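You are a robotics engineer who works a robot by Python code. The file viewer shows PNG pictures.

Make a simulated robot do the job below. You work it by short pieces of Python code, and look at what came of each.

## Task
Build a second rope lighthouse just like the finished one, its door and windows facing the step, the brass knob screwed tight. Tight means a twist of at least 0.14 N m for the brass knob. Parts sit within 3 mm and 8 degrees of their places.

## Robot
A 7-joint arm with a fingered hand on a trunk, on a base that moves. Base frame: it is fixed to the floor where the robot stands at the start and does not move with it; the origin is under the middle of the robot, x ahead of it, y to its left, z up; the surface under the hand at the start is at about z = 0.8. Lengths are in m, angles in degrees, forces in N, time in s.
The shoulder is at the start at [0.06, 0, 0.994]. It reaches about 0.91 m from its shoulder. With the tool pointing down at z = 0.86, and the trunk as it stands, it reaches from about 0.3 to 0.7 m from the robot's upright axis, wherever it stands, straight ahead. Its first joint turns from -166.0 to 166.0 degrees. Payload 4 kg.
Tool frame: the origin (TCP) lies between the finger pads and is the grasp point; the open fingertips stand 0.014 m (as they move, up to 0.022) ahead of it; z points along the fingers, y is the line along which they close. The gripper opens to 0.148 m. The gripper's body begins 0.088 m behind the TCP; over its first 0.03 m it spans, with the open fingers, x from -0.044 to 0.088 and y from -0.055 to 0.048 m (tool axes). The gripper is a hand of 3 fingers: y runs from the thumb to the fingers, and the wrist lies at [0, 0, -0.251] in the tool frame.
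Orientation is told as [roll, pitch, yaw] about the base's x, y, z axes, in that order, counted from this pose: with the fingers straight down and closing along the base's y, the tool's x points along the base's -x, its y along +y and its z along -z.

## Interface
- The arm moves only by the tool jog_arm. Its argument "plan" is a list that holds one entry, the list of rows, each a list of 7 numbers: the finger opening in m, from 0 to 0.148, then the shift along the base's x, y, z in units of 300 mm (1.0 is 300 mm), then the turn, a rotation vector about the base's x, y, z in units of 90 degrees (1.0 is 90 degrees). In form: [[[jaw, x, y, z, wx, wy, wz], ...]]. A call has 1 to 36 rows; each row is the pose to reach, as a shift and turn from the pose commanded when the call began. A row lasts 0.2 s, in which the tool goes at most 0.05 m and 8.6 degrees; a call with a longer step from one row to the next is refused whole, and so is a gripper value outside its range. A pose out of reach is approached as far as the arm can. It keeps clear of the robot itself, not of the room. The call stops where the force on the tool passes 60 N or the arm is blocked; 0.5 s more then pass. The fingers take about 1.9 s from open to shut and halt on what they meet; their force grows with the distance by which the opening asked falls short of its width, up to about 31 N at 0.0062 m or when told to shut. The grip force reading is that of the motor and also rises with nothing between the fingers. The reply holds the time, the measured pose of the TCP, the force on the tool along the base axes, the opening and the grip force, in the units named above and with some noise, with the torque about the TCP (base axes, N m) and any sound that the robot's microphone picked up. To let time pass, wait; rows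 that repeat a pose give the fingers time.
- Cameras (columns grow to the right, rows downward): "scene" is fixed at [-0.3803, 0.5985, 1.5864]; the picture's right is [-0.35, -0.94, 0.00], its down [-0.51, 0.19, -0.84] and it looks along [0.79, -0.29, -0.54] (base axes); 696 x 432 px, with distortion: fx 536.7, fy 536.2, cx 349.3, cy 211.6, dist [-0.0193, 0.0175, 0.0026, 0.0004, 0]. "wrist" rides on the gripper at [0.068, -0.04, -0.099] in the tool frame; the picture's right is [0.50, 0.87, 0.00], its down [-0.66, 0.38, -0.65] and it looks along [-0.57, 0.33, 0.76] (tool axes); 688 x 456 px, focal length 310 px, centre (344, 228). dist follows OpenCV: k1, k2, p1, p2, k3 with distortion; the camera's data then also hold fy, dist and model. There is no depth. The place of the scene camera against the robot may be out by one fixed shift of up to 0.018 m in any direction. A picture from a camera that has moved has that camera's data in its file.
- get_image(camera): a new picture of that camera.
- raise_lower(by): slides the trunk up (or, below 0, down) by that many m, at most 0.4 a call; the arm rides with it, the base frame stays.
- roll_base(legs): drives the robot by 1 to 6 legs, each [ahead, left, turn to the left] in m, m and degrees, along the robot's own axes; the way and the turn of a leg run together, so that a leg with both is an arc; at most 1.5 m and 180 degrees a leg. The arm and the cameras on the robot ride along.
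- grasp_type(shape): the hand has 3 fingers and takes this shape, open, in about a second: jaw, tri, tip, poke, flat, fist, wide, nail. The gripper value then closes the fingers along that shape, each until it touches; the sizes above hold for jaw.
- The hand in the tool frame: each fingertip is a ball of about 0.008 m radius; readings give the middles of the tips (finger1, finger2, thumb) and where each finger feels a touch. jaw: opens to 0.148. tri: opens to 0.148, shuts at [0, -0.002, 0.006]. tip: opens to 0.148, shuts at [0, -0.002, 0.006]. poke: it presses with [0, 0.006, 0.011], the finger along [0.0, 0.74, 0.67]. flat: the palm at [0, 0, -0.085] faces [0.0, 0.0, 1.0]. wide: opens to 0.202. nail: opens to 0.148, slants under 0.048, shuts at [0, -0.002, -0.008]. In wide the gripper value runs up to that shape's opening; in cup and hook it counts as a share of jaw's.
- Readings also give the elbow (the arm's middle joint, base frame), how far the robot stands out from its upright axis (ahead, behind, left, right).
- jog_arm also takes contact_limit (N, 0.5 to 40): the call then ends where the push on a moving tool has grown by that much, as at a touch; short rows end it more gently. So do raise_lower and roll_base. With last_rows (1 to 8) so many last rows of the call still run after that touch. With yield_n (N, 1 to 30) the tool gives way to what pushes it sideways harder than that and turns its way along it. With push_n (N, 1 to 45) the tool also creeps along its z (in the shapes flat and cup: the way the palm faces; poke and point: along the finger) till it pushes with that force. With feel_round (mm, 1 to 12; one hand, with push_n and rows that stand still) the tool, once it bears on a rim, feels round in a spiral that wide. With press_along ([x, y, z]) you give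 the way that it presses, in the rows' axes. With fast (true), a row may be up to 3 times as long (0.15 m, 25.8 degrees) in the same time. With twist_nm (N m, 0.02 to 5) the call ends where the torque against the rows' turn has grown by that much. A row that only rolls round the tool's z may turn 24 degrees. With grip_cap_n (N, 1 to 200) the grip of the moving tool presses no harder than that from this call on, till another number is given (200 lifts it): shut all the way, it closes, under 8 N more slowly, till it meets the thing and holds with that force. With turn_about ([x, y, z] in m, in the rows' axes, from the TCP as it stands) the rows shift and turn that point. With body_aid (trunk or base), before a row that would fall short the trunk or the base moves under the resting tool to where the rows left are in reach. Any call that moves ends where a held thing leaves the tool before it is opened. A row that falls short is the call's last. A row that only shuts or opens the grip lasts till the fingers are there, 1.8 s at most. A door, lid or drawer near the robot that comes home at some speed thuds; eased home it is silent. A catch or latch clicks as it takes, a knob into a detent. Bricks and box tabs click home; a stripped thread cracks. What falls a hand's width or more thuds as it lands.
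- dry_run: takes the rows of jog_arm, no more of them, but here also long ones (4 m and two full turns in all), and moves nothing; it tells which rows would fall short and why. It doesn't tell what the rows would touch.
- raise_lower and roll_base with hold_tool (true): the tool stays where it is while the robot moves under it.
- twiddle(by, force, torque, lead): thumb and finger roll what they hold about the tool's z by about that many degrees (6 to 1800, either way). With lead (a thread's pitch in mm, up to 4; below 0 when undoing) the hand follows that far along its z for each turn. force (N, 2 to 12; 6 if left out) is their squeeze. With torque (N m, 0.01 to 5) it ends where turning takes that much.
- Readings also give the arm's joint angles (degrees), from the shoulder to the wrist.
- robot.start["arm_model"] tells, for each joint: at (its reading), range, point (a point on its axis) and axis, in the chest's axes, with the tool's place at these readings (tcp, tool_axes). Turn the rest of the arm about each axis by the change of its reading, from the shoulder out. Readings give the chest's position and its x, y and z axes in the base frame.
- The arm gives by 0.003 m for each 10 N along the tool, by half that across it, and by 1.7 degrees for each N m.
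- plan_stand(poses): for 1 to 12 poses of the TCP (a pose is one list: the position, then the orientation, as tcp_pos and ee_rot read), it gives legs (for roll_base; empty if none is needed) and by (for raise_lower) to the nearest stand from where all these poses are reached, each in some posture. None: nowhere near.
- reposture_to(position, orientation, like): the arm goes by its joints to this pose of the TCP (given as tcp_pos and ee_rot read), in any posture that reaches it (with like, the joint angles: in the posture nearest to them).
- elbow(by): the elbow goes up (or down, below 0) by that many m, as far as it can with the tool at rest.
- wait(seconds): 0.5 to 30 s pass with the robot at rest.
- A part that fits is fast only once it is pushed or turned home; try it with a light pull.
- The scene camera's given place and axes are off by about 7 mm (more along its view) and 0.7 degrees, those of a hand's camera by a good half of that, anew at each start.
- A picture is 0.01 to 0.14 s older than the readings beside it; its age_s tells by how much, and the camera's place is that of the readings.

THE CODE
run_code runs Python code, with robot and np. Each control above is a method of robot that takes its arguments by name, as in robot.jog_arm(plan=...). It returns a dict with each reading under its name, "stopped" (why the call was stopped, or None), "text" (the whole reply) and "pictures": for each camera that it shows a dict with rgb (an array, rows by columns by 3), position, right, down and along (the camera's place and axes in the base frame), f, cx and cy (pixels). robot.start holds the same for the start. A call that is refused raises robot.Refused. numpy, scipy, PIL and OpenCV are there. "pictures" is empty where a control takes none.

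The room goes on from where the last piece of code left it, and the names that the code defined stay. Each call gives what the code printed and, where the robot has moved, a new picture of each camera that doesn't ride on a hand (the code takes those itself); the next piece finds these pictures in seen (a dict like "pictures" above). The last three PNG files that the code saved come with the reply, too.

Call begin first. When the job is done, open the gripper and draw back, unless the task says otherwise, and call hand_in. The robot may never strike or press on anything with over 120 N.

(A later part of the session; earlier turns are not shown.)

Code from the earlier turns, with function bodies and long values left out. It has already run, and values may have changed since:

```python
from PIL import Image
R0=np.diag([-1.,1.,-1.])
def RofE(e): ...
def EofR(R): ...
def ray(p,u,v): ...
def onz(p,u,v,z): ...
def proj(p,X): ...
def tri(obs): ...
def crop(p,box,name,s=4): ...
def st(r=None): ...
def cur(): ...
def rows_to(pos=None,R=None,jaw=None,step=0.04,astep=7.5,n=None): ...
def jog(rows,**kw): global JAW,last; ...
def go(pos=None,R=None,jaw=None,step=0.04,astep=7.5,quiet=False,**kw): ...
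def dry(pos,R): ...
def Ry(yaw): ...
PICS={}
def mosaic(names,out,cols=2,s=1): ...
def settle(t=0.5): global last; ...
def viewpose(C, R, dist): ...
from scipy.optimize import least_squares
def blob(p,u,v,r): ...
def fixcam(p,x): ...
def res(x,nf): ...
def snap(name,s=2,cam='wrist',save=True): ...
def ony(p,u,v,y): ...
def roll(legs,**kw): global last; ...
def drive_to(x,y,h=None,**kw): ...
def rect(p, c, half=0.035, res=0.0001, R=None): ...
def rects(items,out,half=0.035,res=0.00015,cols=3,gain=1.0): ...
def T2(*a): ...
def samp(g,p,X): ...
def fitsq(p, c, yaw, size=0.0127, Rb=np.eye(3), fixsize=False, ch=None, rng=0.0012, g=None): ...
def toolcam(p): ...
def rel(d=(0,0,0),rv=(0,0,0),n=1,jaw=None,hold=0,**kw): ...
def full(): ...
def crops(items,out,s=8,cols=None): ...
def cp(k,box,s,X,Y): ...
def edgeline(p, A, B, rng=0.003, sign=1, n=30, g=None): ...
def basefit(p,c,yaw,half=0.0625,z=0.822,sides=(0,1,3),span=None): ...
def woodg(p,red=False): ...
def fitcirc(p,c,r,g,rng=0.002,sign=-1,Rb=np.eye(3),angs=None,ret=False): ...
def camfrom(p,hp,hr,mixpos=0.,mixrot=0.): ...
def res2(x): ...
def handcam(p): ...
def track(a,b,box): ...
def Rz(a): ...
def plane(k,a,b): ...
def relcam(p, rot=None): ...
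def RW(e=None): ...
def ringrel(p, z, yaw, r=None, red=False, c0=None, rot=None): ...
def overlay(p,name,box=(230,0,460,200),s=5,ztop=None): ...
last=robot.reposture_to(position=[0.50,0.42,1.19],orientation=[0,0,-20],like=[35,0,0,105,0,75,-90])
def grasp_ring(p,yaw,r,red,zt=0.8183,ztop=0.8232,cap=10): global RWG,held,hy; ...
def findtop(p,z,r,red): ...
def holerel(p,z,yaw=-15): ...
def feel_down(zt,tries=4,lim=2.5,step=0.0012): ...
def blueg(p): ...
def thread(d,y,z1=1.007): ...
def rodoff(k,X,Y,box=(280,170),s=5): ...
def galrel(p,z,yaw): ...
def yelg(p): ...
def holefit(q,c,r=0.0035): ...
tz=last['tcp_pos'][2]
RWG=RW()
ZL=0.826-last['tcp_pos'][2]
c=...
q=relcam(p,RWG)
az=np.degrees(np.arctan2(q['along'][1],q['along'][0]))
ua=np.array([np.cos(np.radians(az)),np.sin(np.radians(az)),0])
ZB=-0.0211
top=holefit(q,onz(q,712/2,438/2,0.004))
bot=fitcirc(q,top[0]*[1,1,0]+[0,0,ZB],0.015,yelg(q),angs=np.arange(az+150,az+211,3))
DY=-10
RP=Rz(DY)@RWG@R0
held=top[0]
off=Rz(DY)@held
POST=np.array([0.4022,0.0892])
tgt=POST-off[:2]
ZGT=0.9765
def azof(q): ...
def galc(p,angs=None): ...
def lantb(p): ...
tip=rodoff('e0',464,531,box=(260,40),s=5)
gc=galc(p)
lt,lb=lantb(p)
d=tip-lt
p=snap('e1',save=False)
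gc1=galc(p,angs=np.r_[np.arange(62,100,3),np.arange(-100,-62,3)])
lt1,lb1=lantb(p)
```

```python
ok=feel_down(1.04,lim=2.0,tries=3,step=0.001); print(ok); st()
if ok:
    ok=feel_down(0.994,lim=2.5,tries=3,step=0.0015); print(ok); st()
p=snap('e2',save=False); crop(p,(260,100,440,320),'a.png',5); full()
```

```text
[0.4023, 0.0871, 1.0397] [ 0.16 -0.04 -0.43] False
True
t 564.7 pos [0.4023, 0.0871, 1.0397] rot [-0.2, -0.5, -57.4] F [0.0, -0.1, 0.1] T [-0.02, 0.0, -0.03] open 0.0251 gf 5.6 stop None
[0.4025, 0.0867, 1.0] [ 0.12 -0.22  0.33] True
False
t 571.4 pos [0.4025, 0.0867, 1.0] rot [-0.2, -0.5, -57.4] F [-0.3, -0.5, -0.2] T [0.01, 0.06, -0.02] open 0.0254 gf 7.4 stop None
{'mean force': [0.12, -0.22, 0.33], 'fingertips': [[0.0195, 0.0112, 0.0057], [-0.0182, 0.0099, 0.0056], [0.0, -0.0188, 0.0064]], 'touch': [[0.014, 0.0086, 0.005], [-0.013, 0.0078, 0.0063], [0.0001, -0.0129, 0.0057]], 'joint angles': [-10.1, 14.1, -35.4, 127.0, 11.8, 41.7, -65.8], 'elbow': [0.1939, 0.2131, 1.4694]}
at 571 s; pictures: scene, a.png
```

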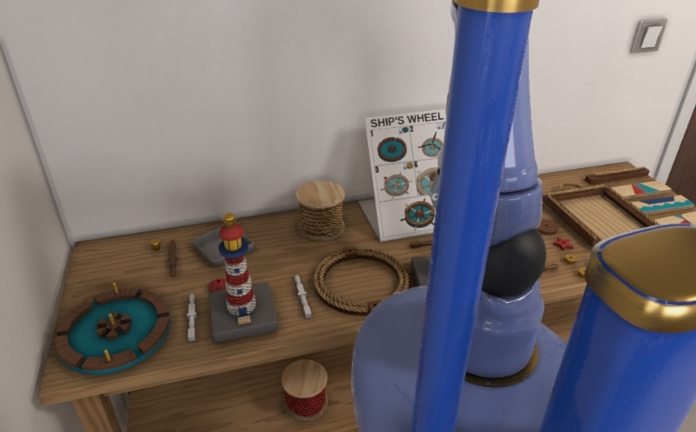

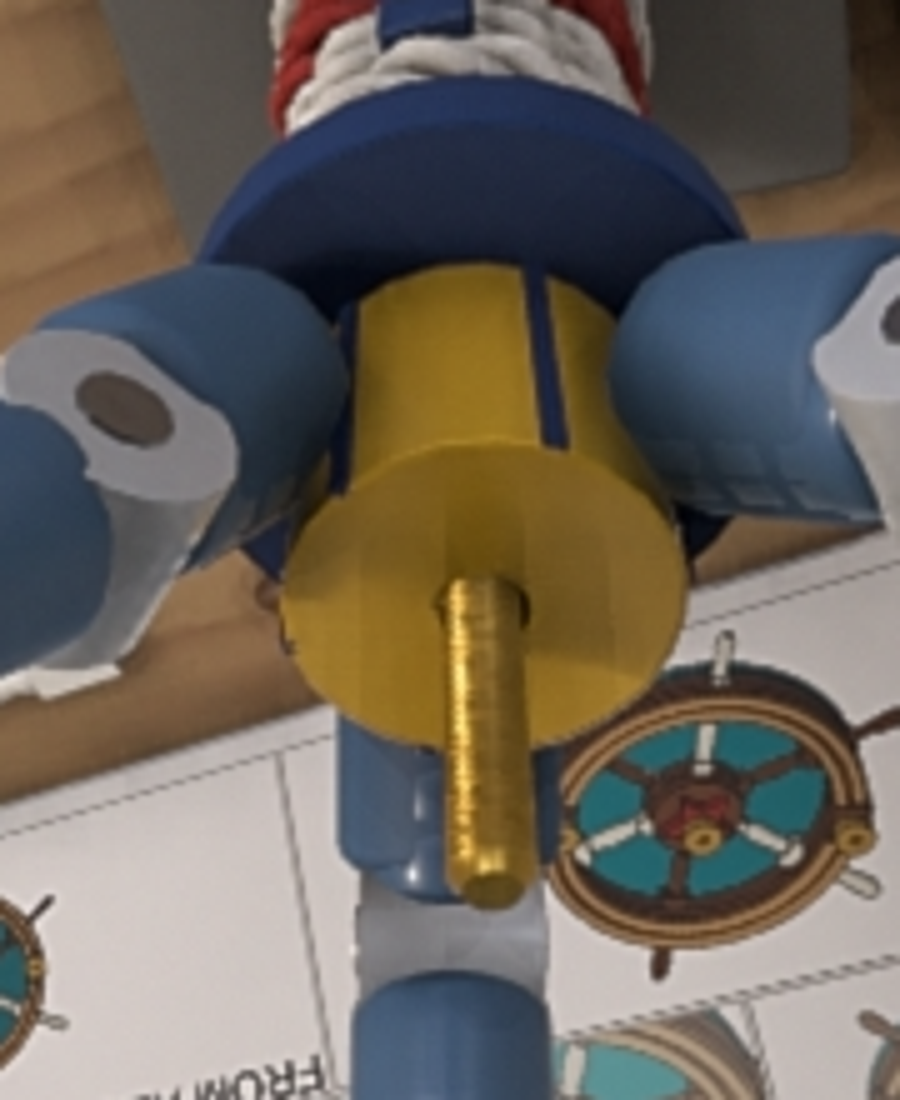

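```python
rel(jaw=0.046,hold=3); st(); settle(); p=snap('e3',save=False); crop(p,(260,60,440,320),'a.png',4)
rel((0,0,0.11),n=5); st()
go([0.52,0.36,1.14],Ry(20),jaw=0.056)
go([0.60,0.50,1.14],Ry(90)); full()
go([0.585,0.55,0.93],Ry(90)); 
go([0.555,0.558,0.86],Ry(90),step=0.008,contact_limit=3); settle(); p=snap('h5'); full()
```

```text
t 573.2 pos [0.4025, 0.0868, 1.0001] rot [-0.2, -0.5, -57.4] F [-0.3, 0.1, -0.4] T [0.01, -0.04, -0.02] open 0.0459 gf 0.1 stop None
t 575.2 pos [0.4015, 0.0863, 1.1106] rot [-0.1, -0.5, -57.4] F [-0.9, -0.6, -1.0] T [0.02, -0.04, -0.05] open 0.0459 gf 0.1 stop None
t 577.8 pos [0.5197, 0.3605, 1.1385] rot [0.2, 0.3, 19.9] F [-0.8, 0.5, -0.6] T [-0.02, -0.02, -0.03] open 0.0547 gf 0.0 stop None
t 580.2 pos [0.6001, 0.4989, 1.1407] rot [0.2, -0.1, 90.0] F [0.7, -0.6, -1.0] T [-0.04, 0.01, 0.03] open 0.0547 gf 0.0 stop None
{'fingertips': [[0.0304, 0.0174, 0.0065], [-0.0316, 0.017, 0.0061], [0.0002, -0.0357, 0.0058]], 'joint angles': [-27.3, 46.1, 2.3, 44.0, -1.5, 90.1, -151.0], 'elbow': [0.319, 0.342, 1.3546], "joints allow a turn about the tool's z of": [340.0, -20.0]}
t 581.9 pos [0.5866, 0.5499, 0.9291] rot [-0.3, 0.0, 90.0] F [-0.1, -0.2, -0.2] T [0.01, 0.0, 0.0] open 0.0547 gf 0.1 stop None
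t 585.3 pos [0.5542, 0.559, 0.8594] rot [-0.3, -0.1, 90.0] F [-0.7, 0.2, 0.5] T [0.01, -0.01, 0.0] open 0.0547 gf 0.1 stop None
{'mean force': [0.03, 0.28, -0.52], 'fingertips': [[0.0304, 0.0174, 0.0065], [-0.0316, 0.017, 0.0061], [0.0002, -0.0357, 0.0058]], 'joint angles': [-35.3, 59.4, 0.7, 69.9, -1.1, 50.5, -143.4], 'elbow': [0.3325, 0.3977, 1.2892]}
at 586 s; pictures: scene, a.png, h5.png
```

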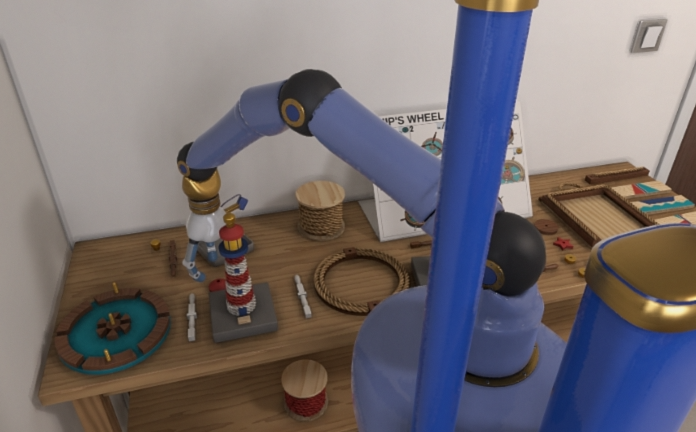

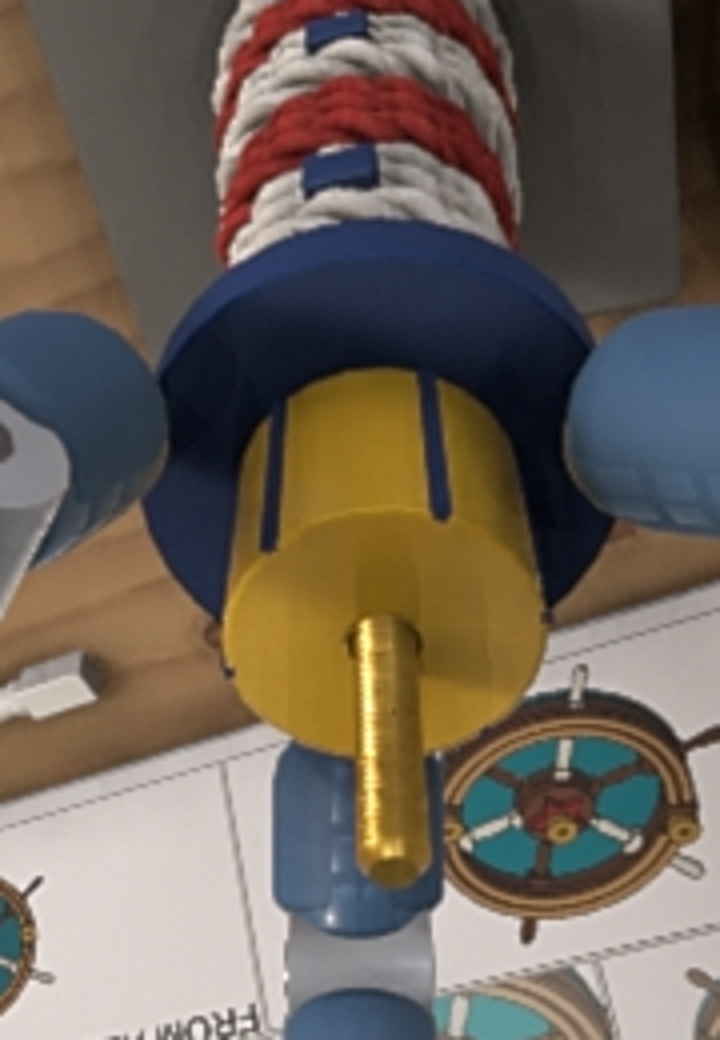

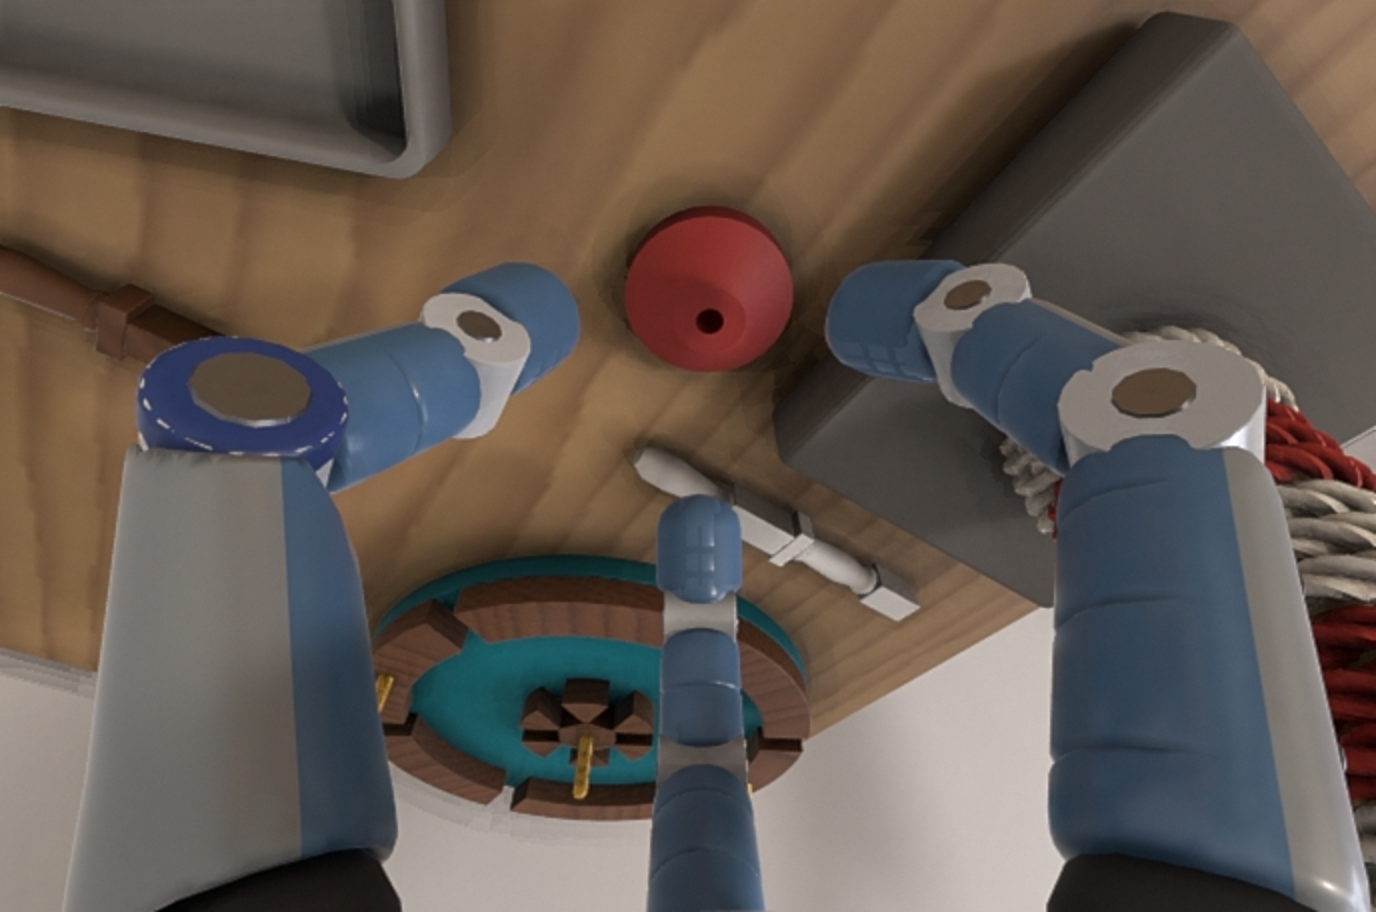

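```python
st()
p=snap('r0')
```

```text
t 585.8 pos [0.5543, 0.5589, 0.8597] rot [-0.3, -0.1, 90.0] F [-0.1, -0.1, -0.2] T [0.01, 0.02, 0.01] open 0.0547 gf 0.1 stop None
at 586 s; pictures: r0.png
```

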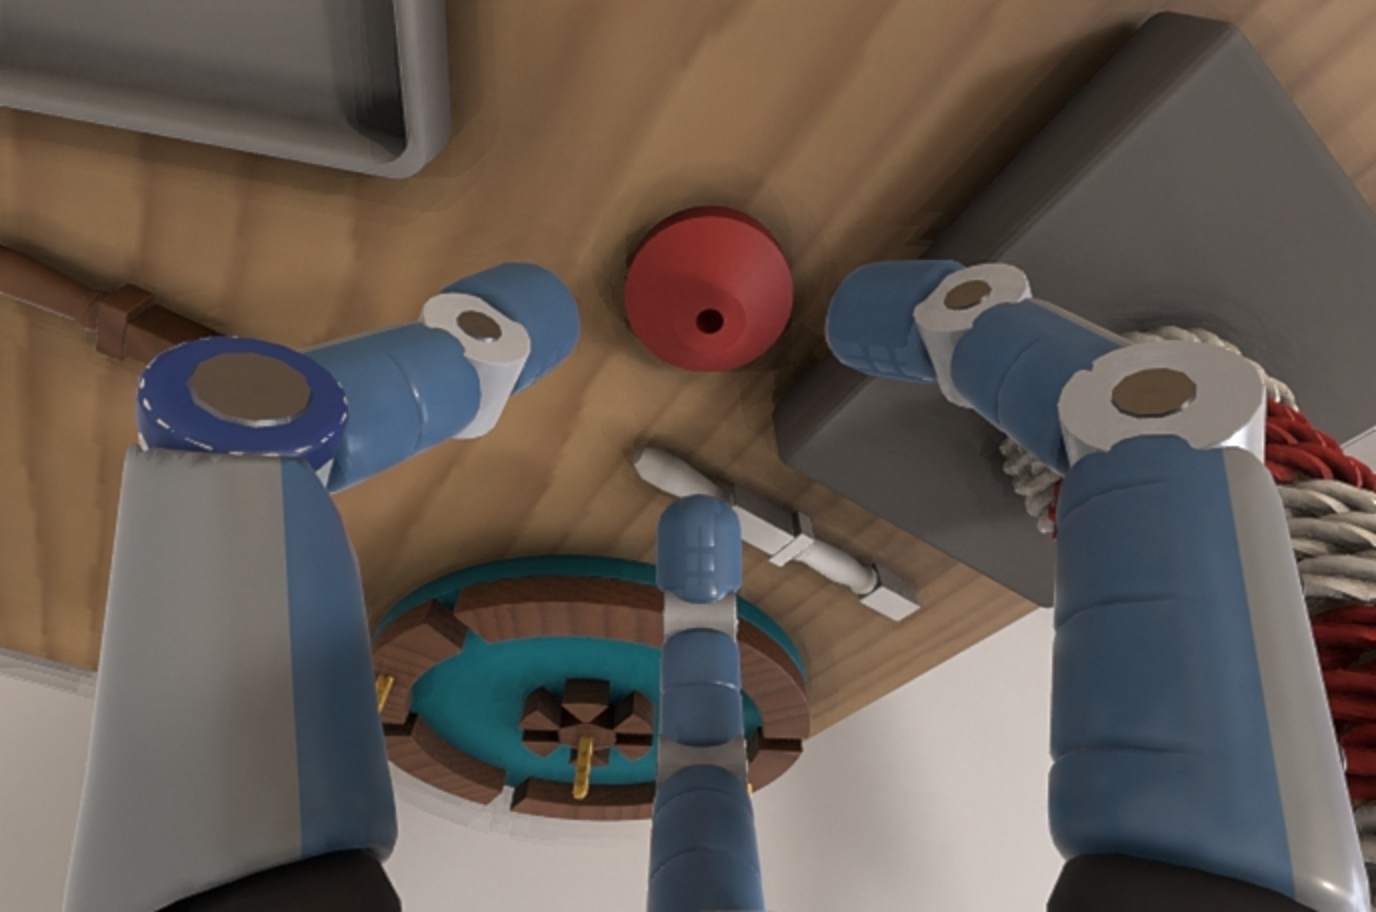

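```python
print(last['text'])
q=relcam(p); T=np.array(p['state']['tcp_pos']); az=azof(q); print(az)
def redg(q):
    a=q['rgb'].astype(float); return (a[...,0]-1.6*a[...,1])/(a.sum(-1)+30)*300
for z in (0.806,0.808):
    c,r,e=fitcirc(q,np.array([0.552,0.558,z])-T,0.022,redg(q),rng=0.004,angs=np.arange(az+100,az+260,5)); print(z,c+T,r,e)
c,r,e=fitcirc(q,np.array([0.552,0.558,0.8])-T,0.022,redg(q),rng=0.004,angs=np.arange(az-60,az+60,5)); print(c+T,r,e)
for z in (0.816,0.818,0.82,0.822):
    print(z,onz(q,709/2-.5,320/2-.5,z-T[2])+T)
crop(p,(300,90,410,200),'c.png',8)
```

```text
clock: 585.8
tcp_pos: [0.5543, 0.5589, 0.8597]
ee_rot: [-0.3, -0.1, 90.0]
contact_force: [-0.1, -0.1, -0.2]
mean force: [0.03, 0.28, -0.52]
wrist_torque: [0.01, 0.02, 0.01]
opening: 0.0547
grasp_force: 0.1
shape: jaw
fingertips: [[0.0304, 0.0174, 0.0065], [-0.0316, 0.017, 0.0061], [0.0002, -0.0357, 0.0058]]
joint angles: [-35.3, 59.4, 0.7, 69.9, -1.1, 50.5, -143.4]
elbow: [0.3325, 0.3977, 1.2892]
trunk travel left (down, up): [-0.583, 0.007]
robot x, y, heading: [0.0224, 0.2149, 0.3]
stands out: [0.607, 0.312, 0.408, 0.318]
chest position: [0.0209, 0.2175, 1.1481]
chest axes: [[1.0, 0.0034, -0.0001], [-0.0034, 1.0, -0.0002], [0.0001, 0.0002, 1.0]]
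119.68061965533713
0.806 [0.55369299 0.55412806 0.806     ] 0.021165611130662374 0.0001084560236416554
0.808 [0.55422611 0.55332697 0.808     ] 0.020882999771231807 0.0001075987168340294
[0.55048431 0.55806918 0.8       ] 0.02377054944987287 5.3537870455934667e-05
0.816 [0.55221001 0.55681277 0.816     ]
0.818 [0.55280336 0.5559131  0.818     ]
0.82 [0.55339672 0.55501344 0.82      ]
0.822 [0.55399007 0.55411377 0.822     ]
at 586 s; pictures: c.png
```

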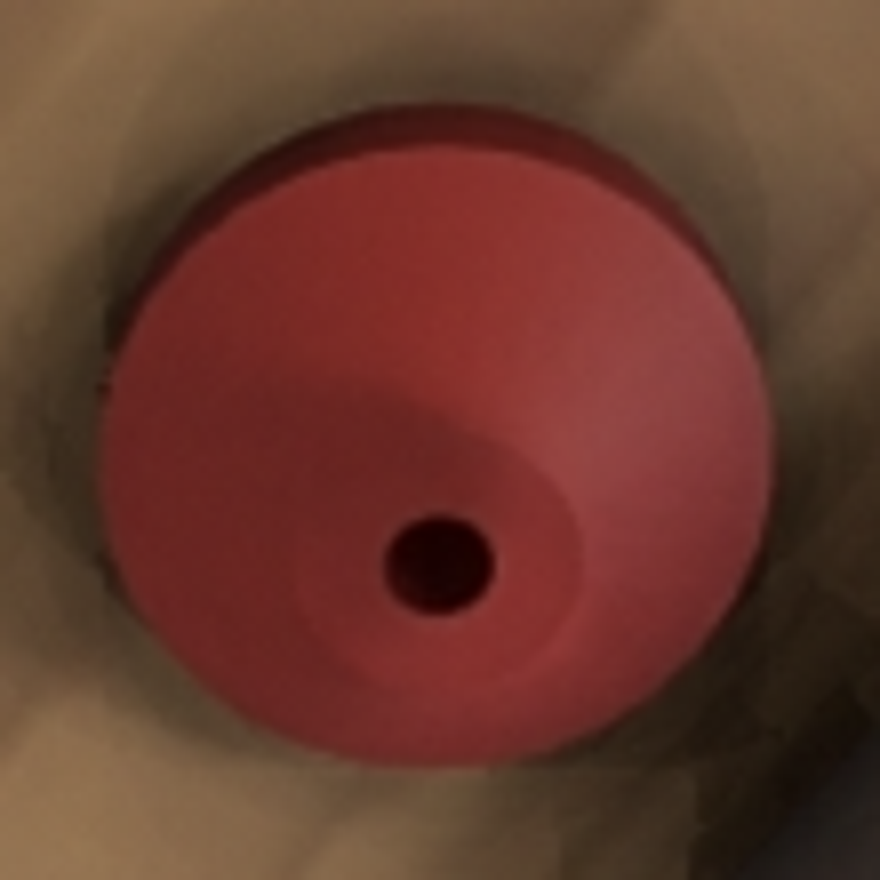

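```python
g=q['rgb'].astype(float)[...,0]
c1,r1,e=fitcirc(q,np.array([0.5525,0.556,0.8075])-T,0.0215,g,rng=0.0015,angs=np.arange(az+130,az+230,4)); print(c1+T,r1,e)
# joint: far edge from redness, near edge from brightness
_,_,pa=fitcirc(q,np.array([0.5525,0.556,0.8075])-T,0.0215,g,rng=0.0012,angs=np.arange(az+140,az+220,4),ret=True)
_,_,pb=fitcirc(q,np.array([0.5525,0.556,0.8075])-T,0.0215,redg(q),rng=0.003,angs=np.arange(az-85,az+85,5),ret=True)
for z in (0.806,0.807,0.808):
    P=np.array([onz(q,u,v,z-T[2])+T for u,v in np.r_[pa,pb]])[:,:2]
    x=least_squares(lambda x:np.linalg.norm(P-x[:2],axis=1)-x[2],[0.552,0.556,0.022],loss='cauchy',f_scale=3e-4); print(z,x.x,np.median(abs(x.fun)))
```

```text
[0.55246734 0.55618169 0.8075    ] 0.021750807755265025 3.167344924804538e-05
0.806 [0.55174877 0.55663261 0.02203852] 0.00019681030821338055
0.807 [0.55202807 0.55621398 0.02189113] 0.0001956717652520125
0.808 [0.5523074  0.55579535 0.02174373] 0.00019452949215483656
at 586 s; pictures: none, as the robot has not moved
```

```python
go((0.552,0.556,0.835),Ry(90),step=0.01,contact_limit=4); settle(); st()
p=snap('r1'); q=relcam(p); T=np.array(p['state']['tcp_pos'])
print(onz(q,709/2-.5,320/2-.5,0.818-T[2])+T)
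```

```text
t 587.4 pos [0.5526, 0.5555, 0.8365] rot [0.3, 0.3, 90.0] F [-0.6, -0.6, -0.3] T [0.02, 0.0, 0.03] open 0.0547 gf 0.1 stop None
t 587.9 pos [0.5526, 0.5555, 0.8363] rot [0.4, 0.4, 89.9] F [0.2, -1.0, 1.0] T [0.01, 0.0, 0.0] open 0.0547 gf 0.0 stop None
[0.55778155 0.54184188 0.818     ]
at 588 s; pictures: scene, r1.png
```

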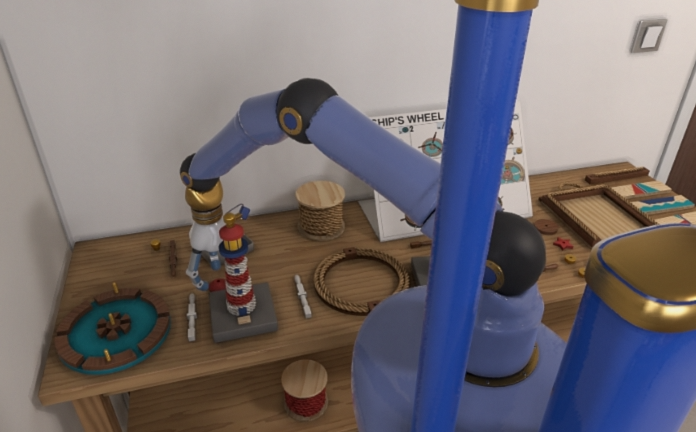

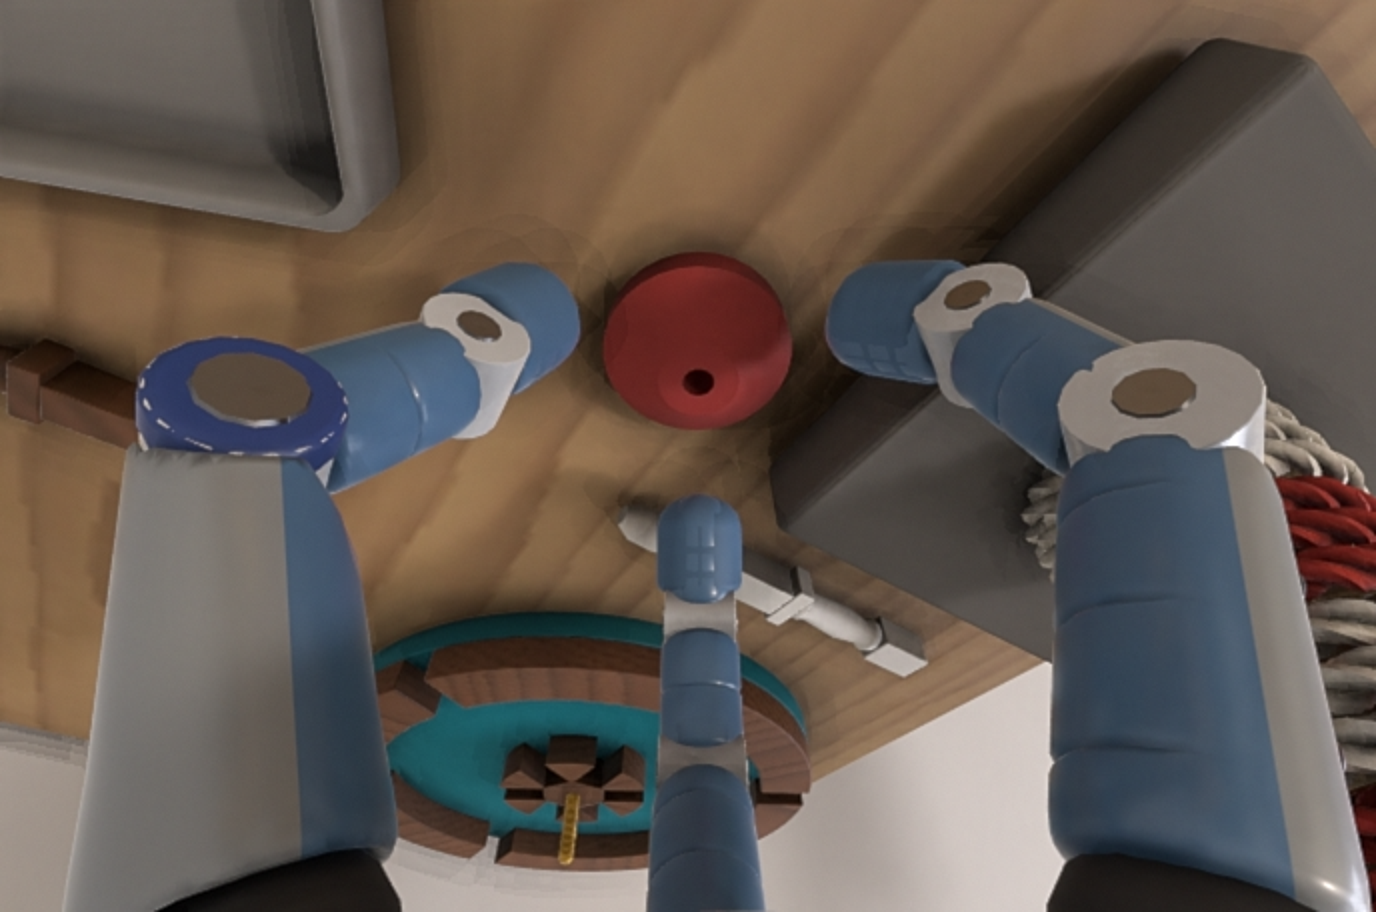

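```python
for z in (0.816,0.818,0.82): print(onz(q,698/2-.5,381/2-.5,z-T[2])+T)
rel((-0.0003,0.0004,-0.025),n=18,contact_limit=2.0); settle(); st(); print(last['mean force'],last['fingertips'])
p=snap('r2')
```

```text
[0.55156221 0.556855   0.816     ]
[0.55227503 0.55572795 0.818     ]
[0.55298786 0.55460091 0.82      ]
t 592.5 pos [0.5522, 0.5569, 0.8147] rot [0.4, 0.2, 90.0] F [-0.2, 1.2, 1.0] T [0.0, -0.02, -0.02] open 0.0583 gf 0.1 stop None
[0.24, -0.38, 1.03] [[0.0313, 0.0169, 0.0052], [-0.0311, 0.0178, 0.0055], [0.0004, -0.0354, 0.0053]]
at 592 s; pictures: scene, r2.png
```

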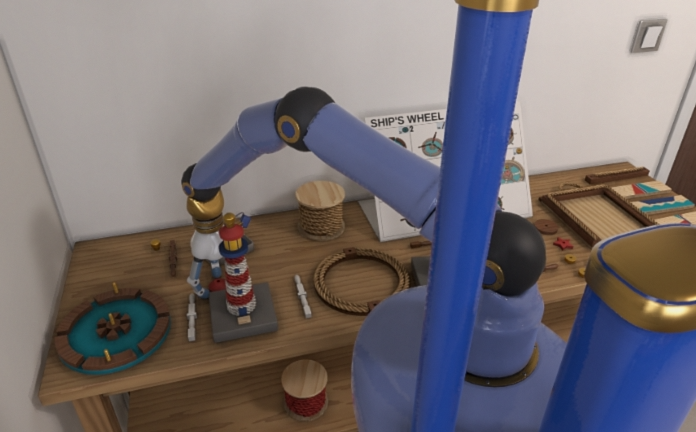

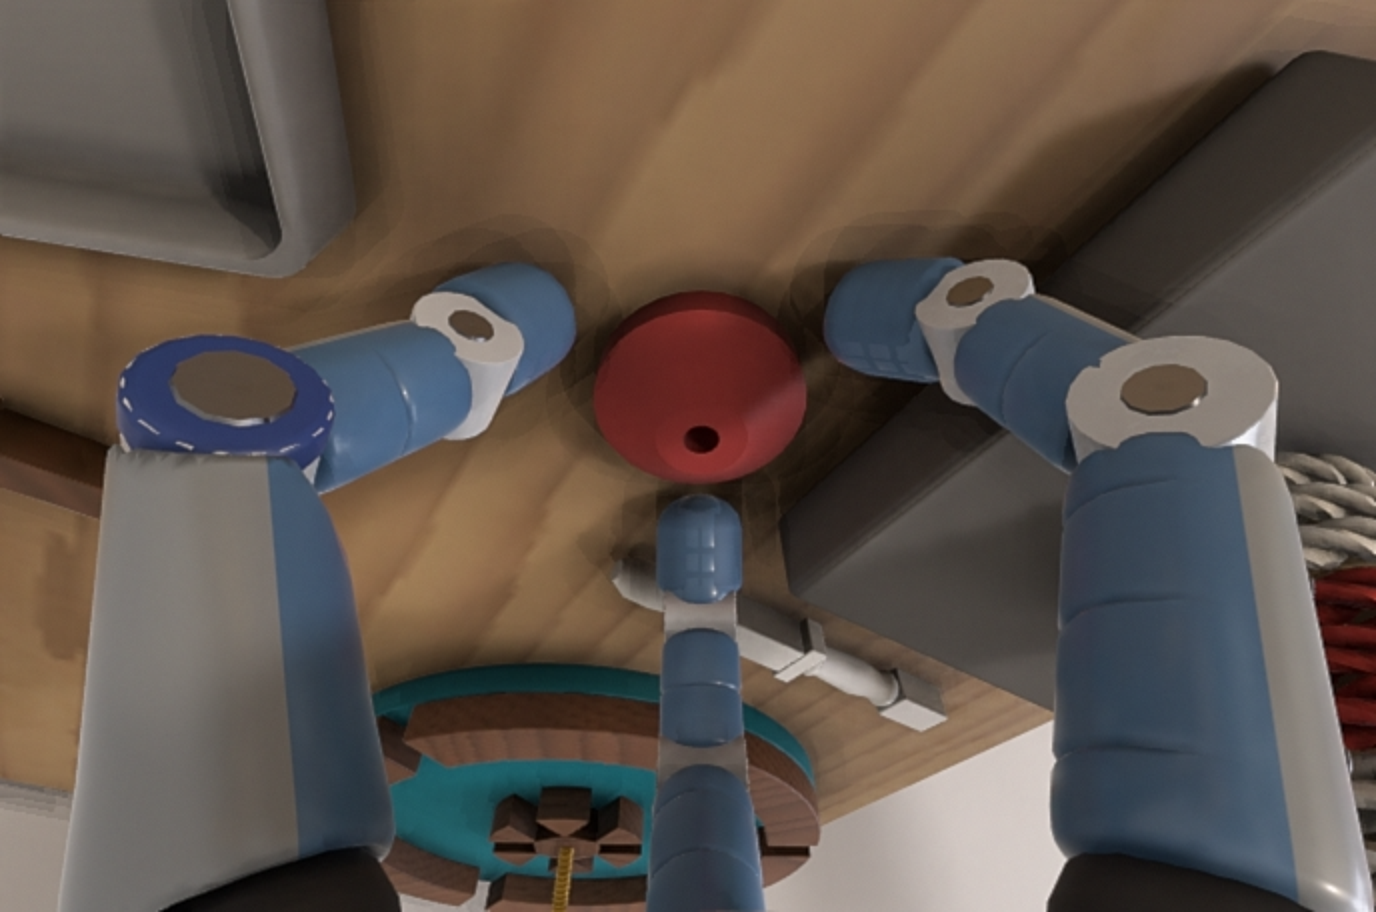

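```python
rel((0,0,0),n=2,jaw=0.0,hold=8,grip_cap_n=4); settle(); st(); print(last['text'])
p=snap('r3')
```

```text
t 595.7 pos [0.5518, 0.5564, 0.8149] rot [0.4, 0.4, 90.1] F [-0.6, 0.2, 0.5] T [-0.03, -0.01, -0.01] open 0.0387 gf 4.3 stop None
clock: 595.7
tcp_pos: [0.5518, 0.5564, 0.8149]
ee_rot: [0.4, 0.4, 90.1]
contact_force: [-0.6, 0.2, 0.5]
mean force: [-0.03, 0.04, -0.25]
wrist_torque: [-0.03, -0.01, -0.01]
opening: 0.0387
grasp_force: 4.3
shape: jaw
fingertips: [[0.0241, 0.0141, 0.0049], [-0.0242, 0.0135, 0.005], [0.0005, -0.0267, 0.006]]
touch: [[0.0184, 0.0108, 0.0062], [-0.0178, 0.0113, 0.0066], [0.001, -0.02, 0.0074]]
joint angles: [-34.9, 64.6, 1.3, 68.3, -1.7, 47.6, -143.2]
elbow: [0.3405, 0.4016, 1.2582]
trunk travel left (down, up): [-0.583, 0.007]
robot x, y, heading: [0.0224, 0.2149, 0.3]
stands out: [0.6, 0.312, 0.4, 0.318]
chest position: [0.0209, 0.2175, 1.1481]
chest axes: [[1.0, 0.0034, -0.0001], [-0.0034, 1.0, -0.0002], [0.0001, 0.0002, 1.0]]
at 596 s; pictures: scene, r3.png
```

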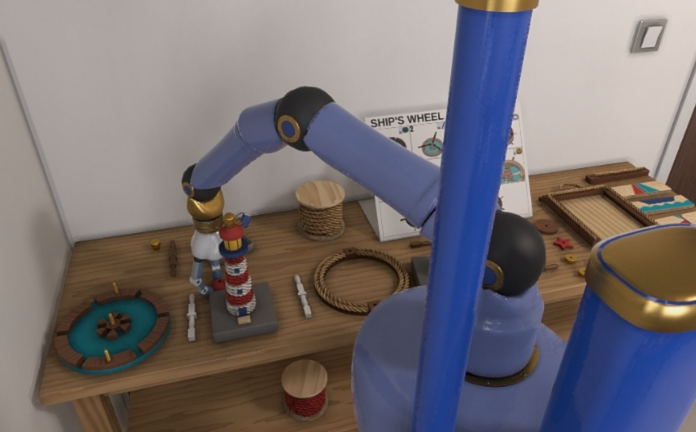

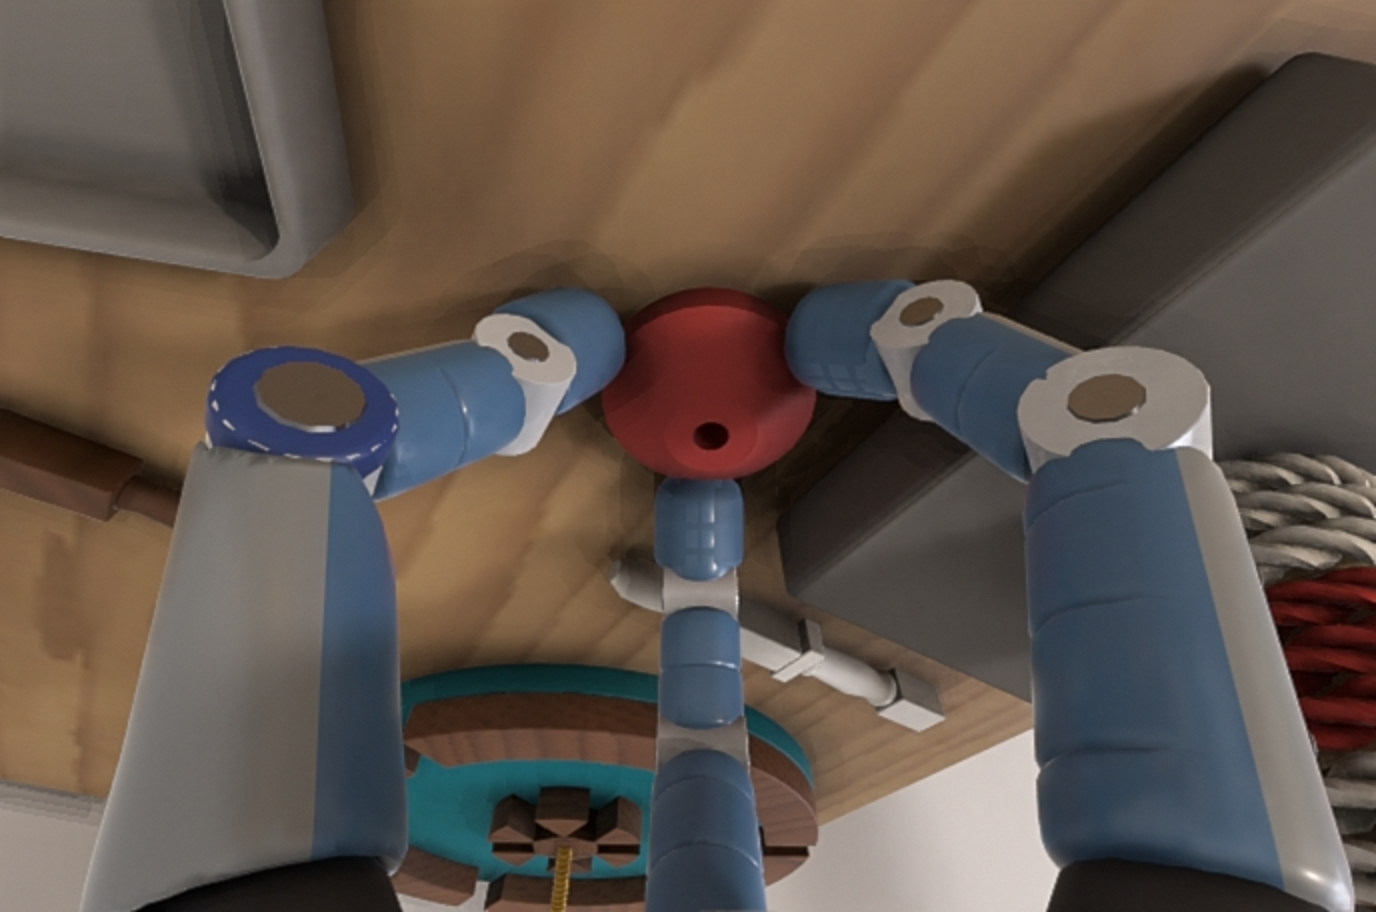

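```python
rel((0,0,0.008),n=4,hold=1); settle(1.5); st(); print(last['fingertips'],last.get('touch'))
p=snap('r4',save=False)
a=np.concatenate([PICS[k]['rgb'][120:270,270:440] for k in ('r3','r4')],1)
Image.fromarray(a).resize((a.shape[1]*4,a.shape[0]*4),Image.BICUBIC).save('c.png')
```

```text
t 598.8 pos [0.552, 0.558, 0.8233] rot [0.4, 0.3, 90.0] F [0.4, 0.6, 1.0] T [0.05, 0.0, 0.01] open 0.0324 gf 3.1 stop None
[[0.0176, 0.0094, 0.0046], [-0.0179, 0.0106, 0.0051], [0.0004, -0.0207, 0.0051]] [None, [-0.0146, 0.0131, 0.0135], None]
at 599 s; pictures: scene, c.png
```

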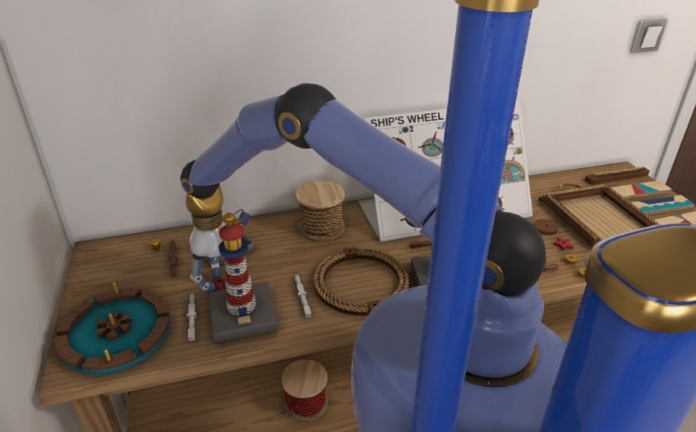

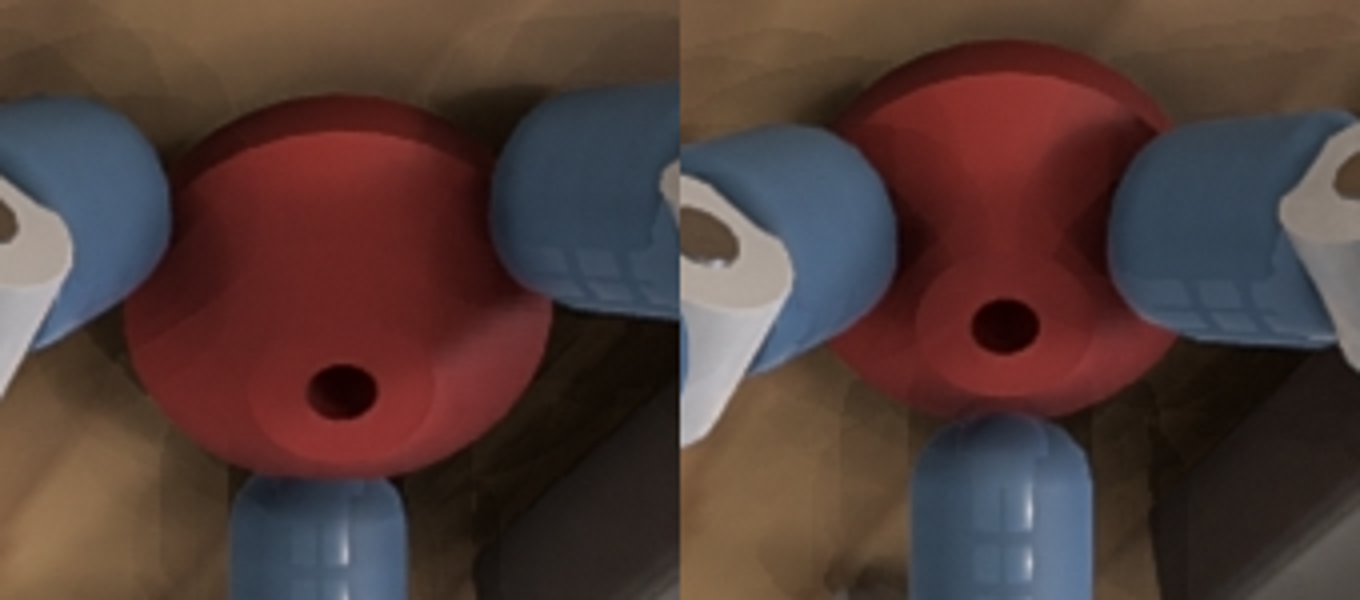

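```python
rel((0,0,0),n=1,jaw=0.056,hold=2); st()
go((0.560,0.556,0.885),Ry(90),step=0.02)
last=robot.grasp_type(shape='nail'); st(); JAW=0.148
ims=[]
for j in (0.06,0.052,0.047,0.043,0.038,0.02):
    rel((0,0,0),n=1,jaw=j,hold=2); settle(); print(j,last['opening'],last['fingertips'])
    ims.append(snap('n%d'%(j*1000),save=False)['rgb'][90:400,170:530])
a=np.concatenate([np.concatenate(ims[:3],1),np.concatenate(ims[3:],1)],0)
Image.fromarray(a).resize((int(a.shape[1]*1.5),int(a.shape[0]*1.5)),Image.BICUBIC).save('c.png')
```

```text
t 600.2 pos [0.5521, 0.5579, 0.8229] rot [0.4, 0.3, 90.0] F [0.1, 0.9, 0.2] T [-0.02, 0.02, -0.01] open 0.0564 gf 0.0 stop None
t 601.5 pos [0.56, 0.5552, 0.8844] rot [0.1, -0.1, 89.9] F [-0.4, 0.1, -0.2] T [0.0, -0.01, -0.01] open 0.0564 gf 0.2 stop None
t 602.4 pos [0.5589, 0.5541, 0.8849] rot [0.1, -0.1, 89.9] F [-0.3, 0.3, -0.1] T [-0.01, 0.01, -0.04] open 0.1408 gf 0.1 stop None
0.06 0.0596 [[0.0333, 0.0188, -0.001], [-0.033, 0.0191, -0.0006], [0.0006, -0.0376, -0.0012]]
0.052 0.0514 [[0.0301, 0.0168, -0.0065], [-0.029, 0.0165, -0.0057], [-0.0006, -0.0347, -0.0063]]
0.047 0.0483 [[0.0262, 0.0159, -0.0075], [-0.027, 0.0164, -0.0086], [-0.0001, -0.0324, -0.008]]
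0.043 0.0419 [[0.0243, 0.015, -0.0086], [-0.0264, 0.0154, -0.0077], [-0.0004, -0.0301, -0.0085]]
0.038 0.039 [[0.0237, 0.0129, -0.0083], [-0.0248, 0.0142, -0.0075], [0.0004, -0.0273, -0.0091]]
0.02 0.0197 [[0.0146, 0.0094, -0.008], [-0.0143, 0.009, -0.0083], [-0.0003, -0.0187, -0.0077]]
at 614 s; pictures: scene, c.png
```

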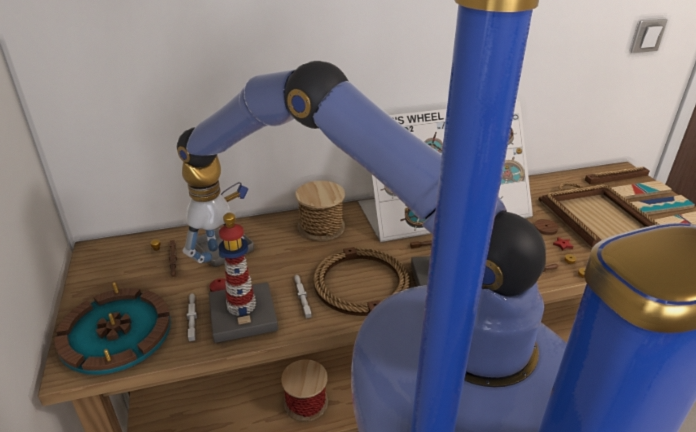

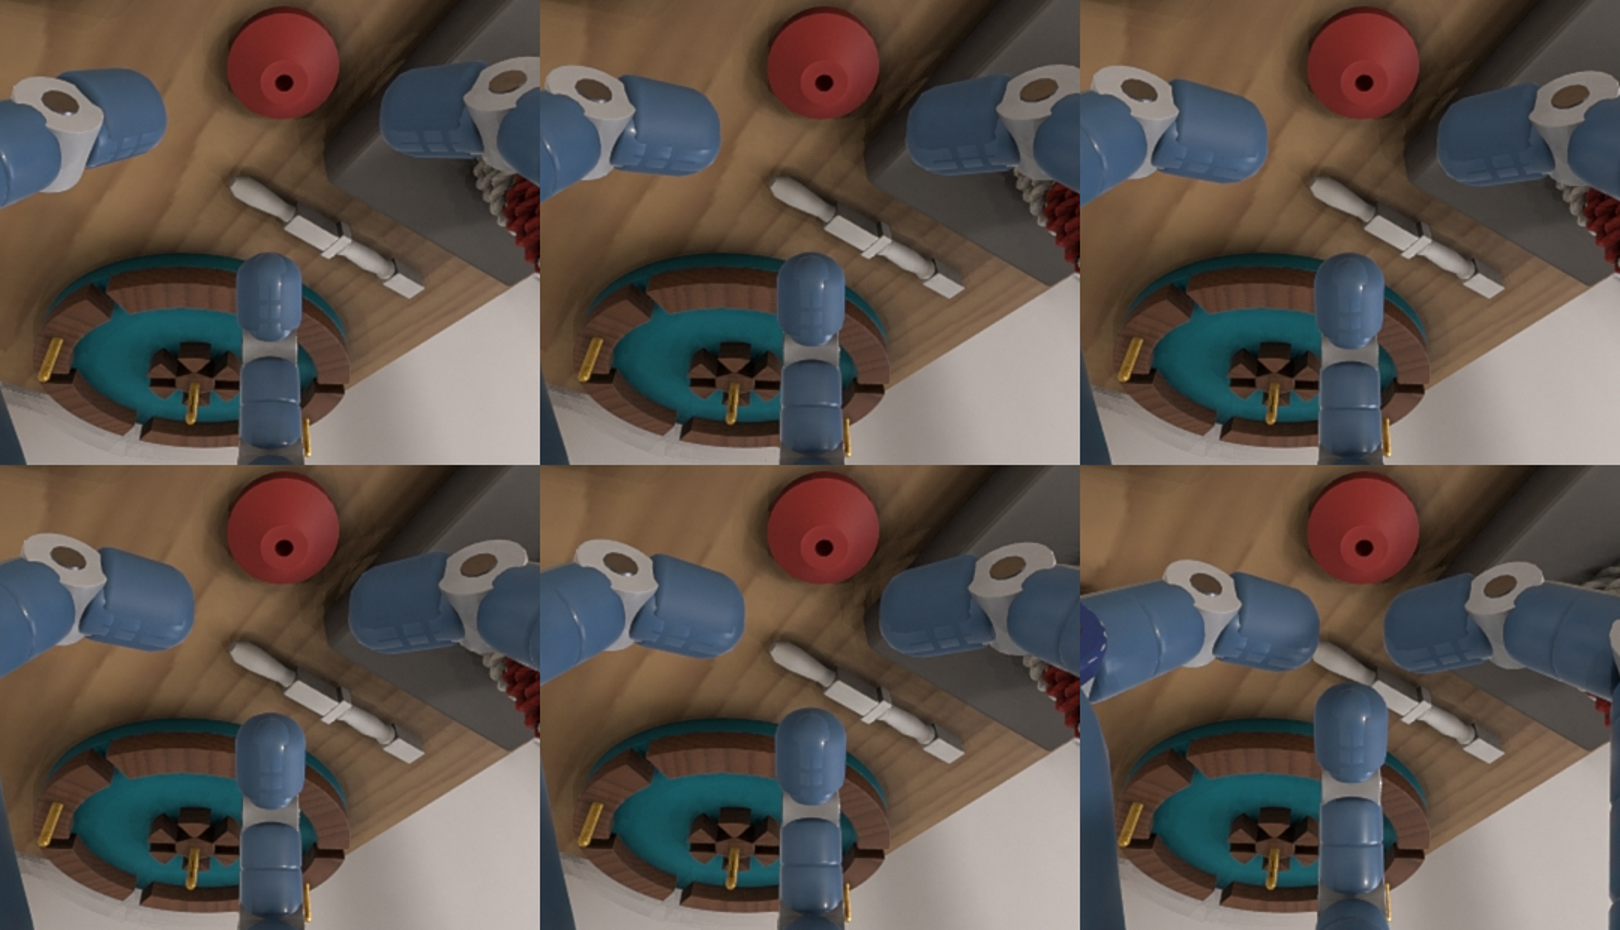

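```python
p=PICS['r3']
def P2(p,X,Y,z): return np.round(onz(p,X/2-.5,Y/2-.5,z),4)
print('base top corner',P2(p,792,592,0.824),'bottom',P2(p,780,515,0.80),'other bottom',P2(p,1310,52,0.80), 'top edge pt',P2(p,1376,65,0.824),P2(p,1030,700,0.824))
print('tray',P2(p,290,275,0.815),P2(p,352,205,0.80),P2(p,0,235,0.815))
print('white spoke',P2(p,615,575,0.805),P2(p,930,710,0.805))
print('brown',P2(p,110,510,0.805),P2(p,0,440,0.805))
# knuckle geometry in the nail shape
rel((0,0,0),n=1,jaw=0.050,hold=2); settle(); print(last['opening'],last['fingertips'])
p=snap('n50')
```

```text
base top corner [0.5134 0.5794 0.824 ] bottom [0.5132 0.5792 0.8   ] other bottom [0.5018 0.4575 0.8   ] top edge pt [0.5131 0.4618 0.824 ] [0.4257 0.5869 0.824 ]
tray [0.6247 0.5605 0.815 ] [0.6225 0.5524 0.8   ] [0.6638 0.5753 0.815 ]
white spoke [0.5419 0.6157 0.805 ] [0.4142 0.6297 0.805 ]
brown [0.6572 0.6519 0.805 ] [0.6769 0.6384 0.805 ]
0.0496 [[0.0286, 0.0155, -0.0072], [-0.0294, 0.0168, -0.0069], [-0.0005, -0.0328, -0.0076]]
at 616 s; pictures: scene, n50.png
```

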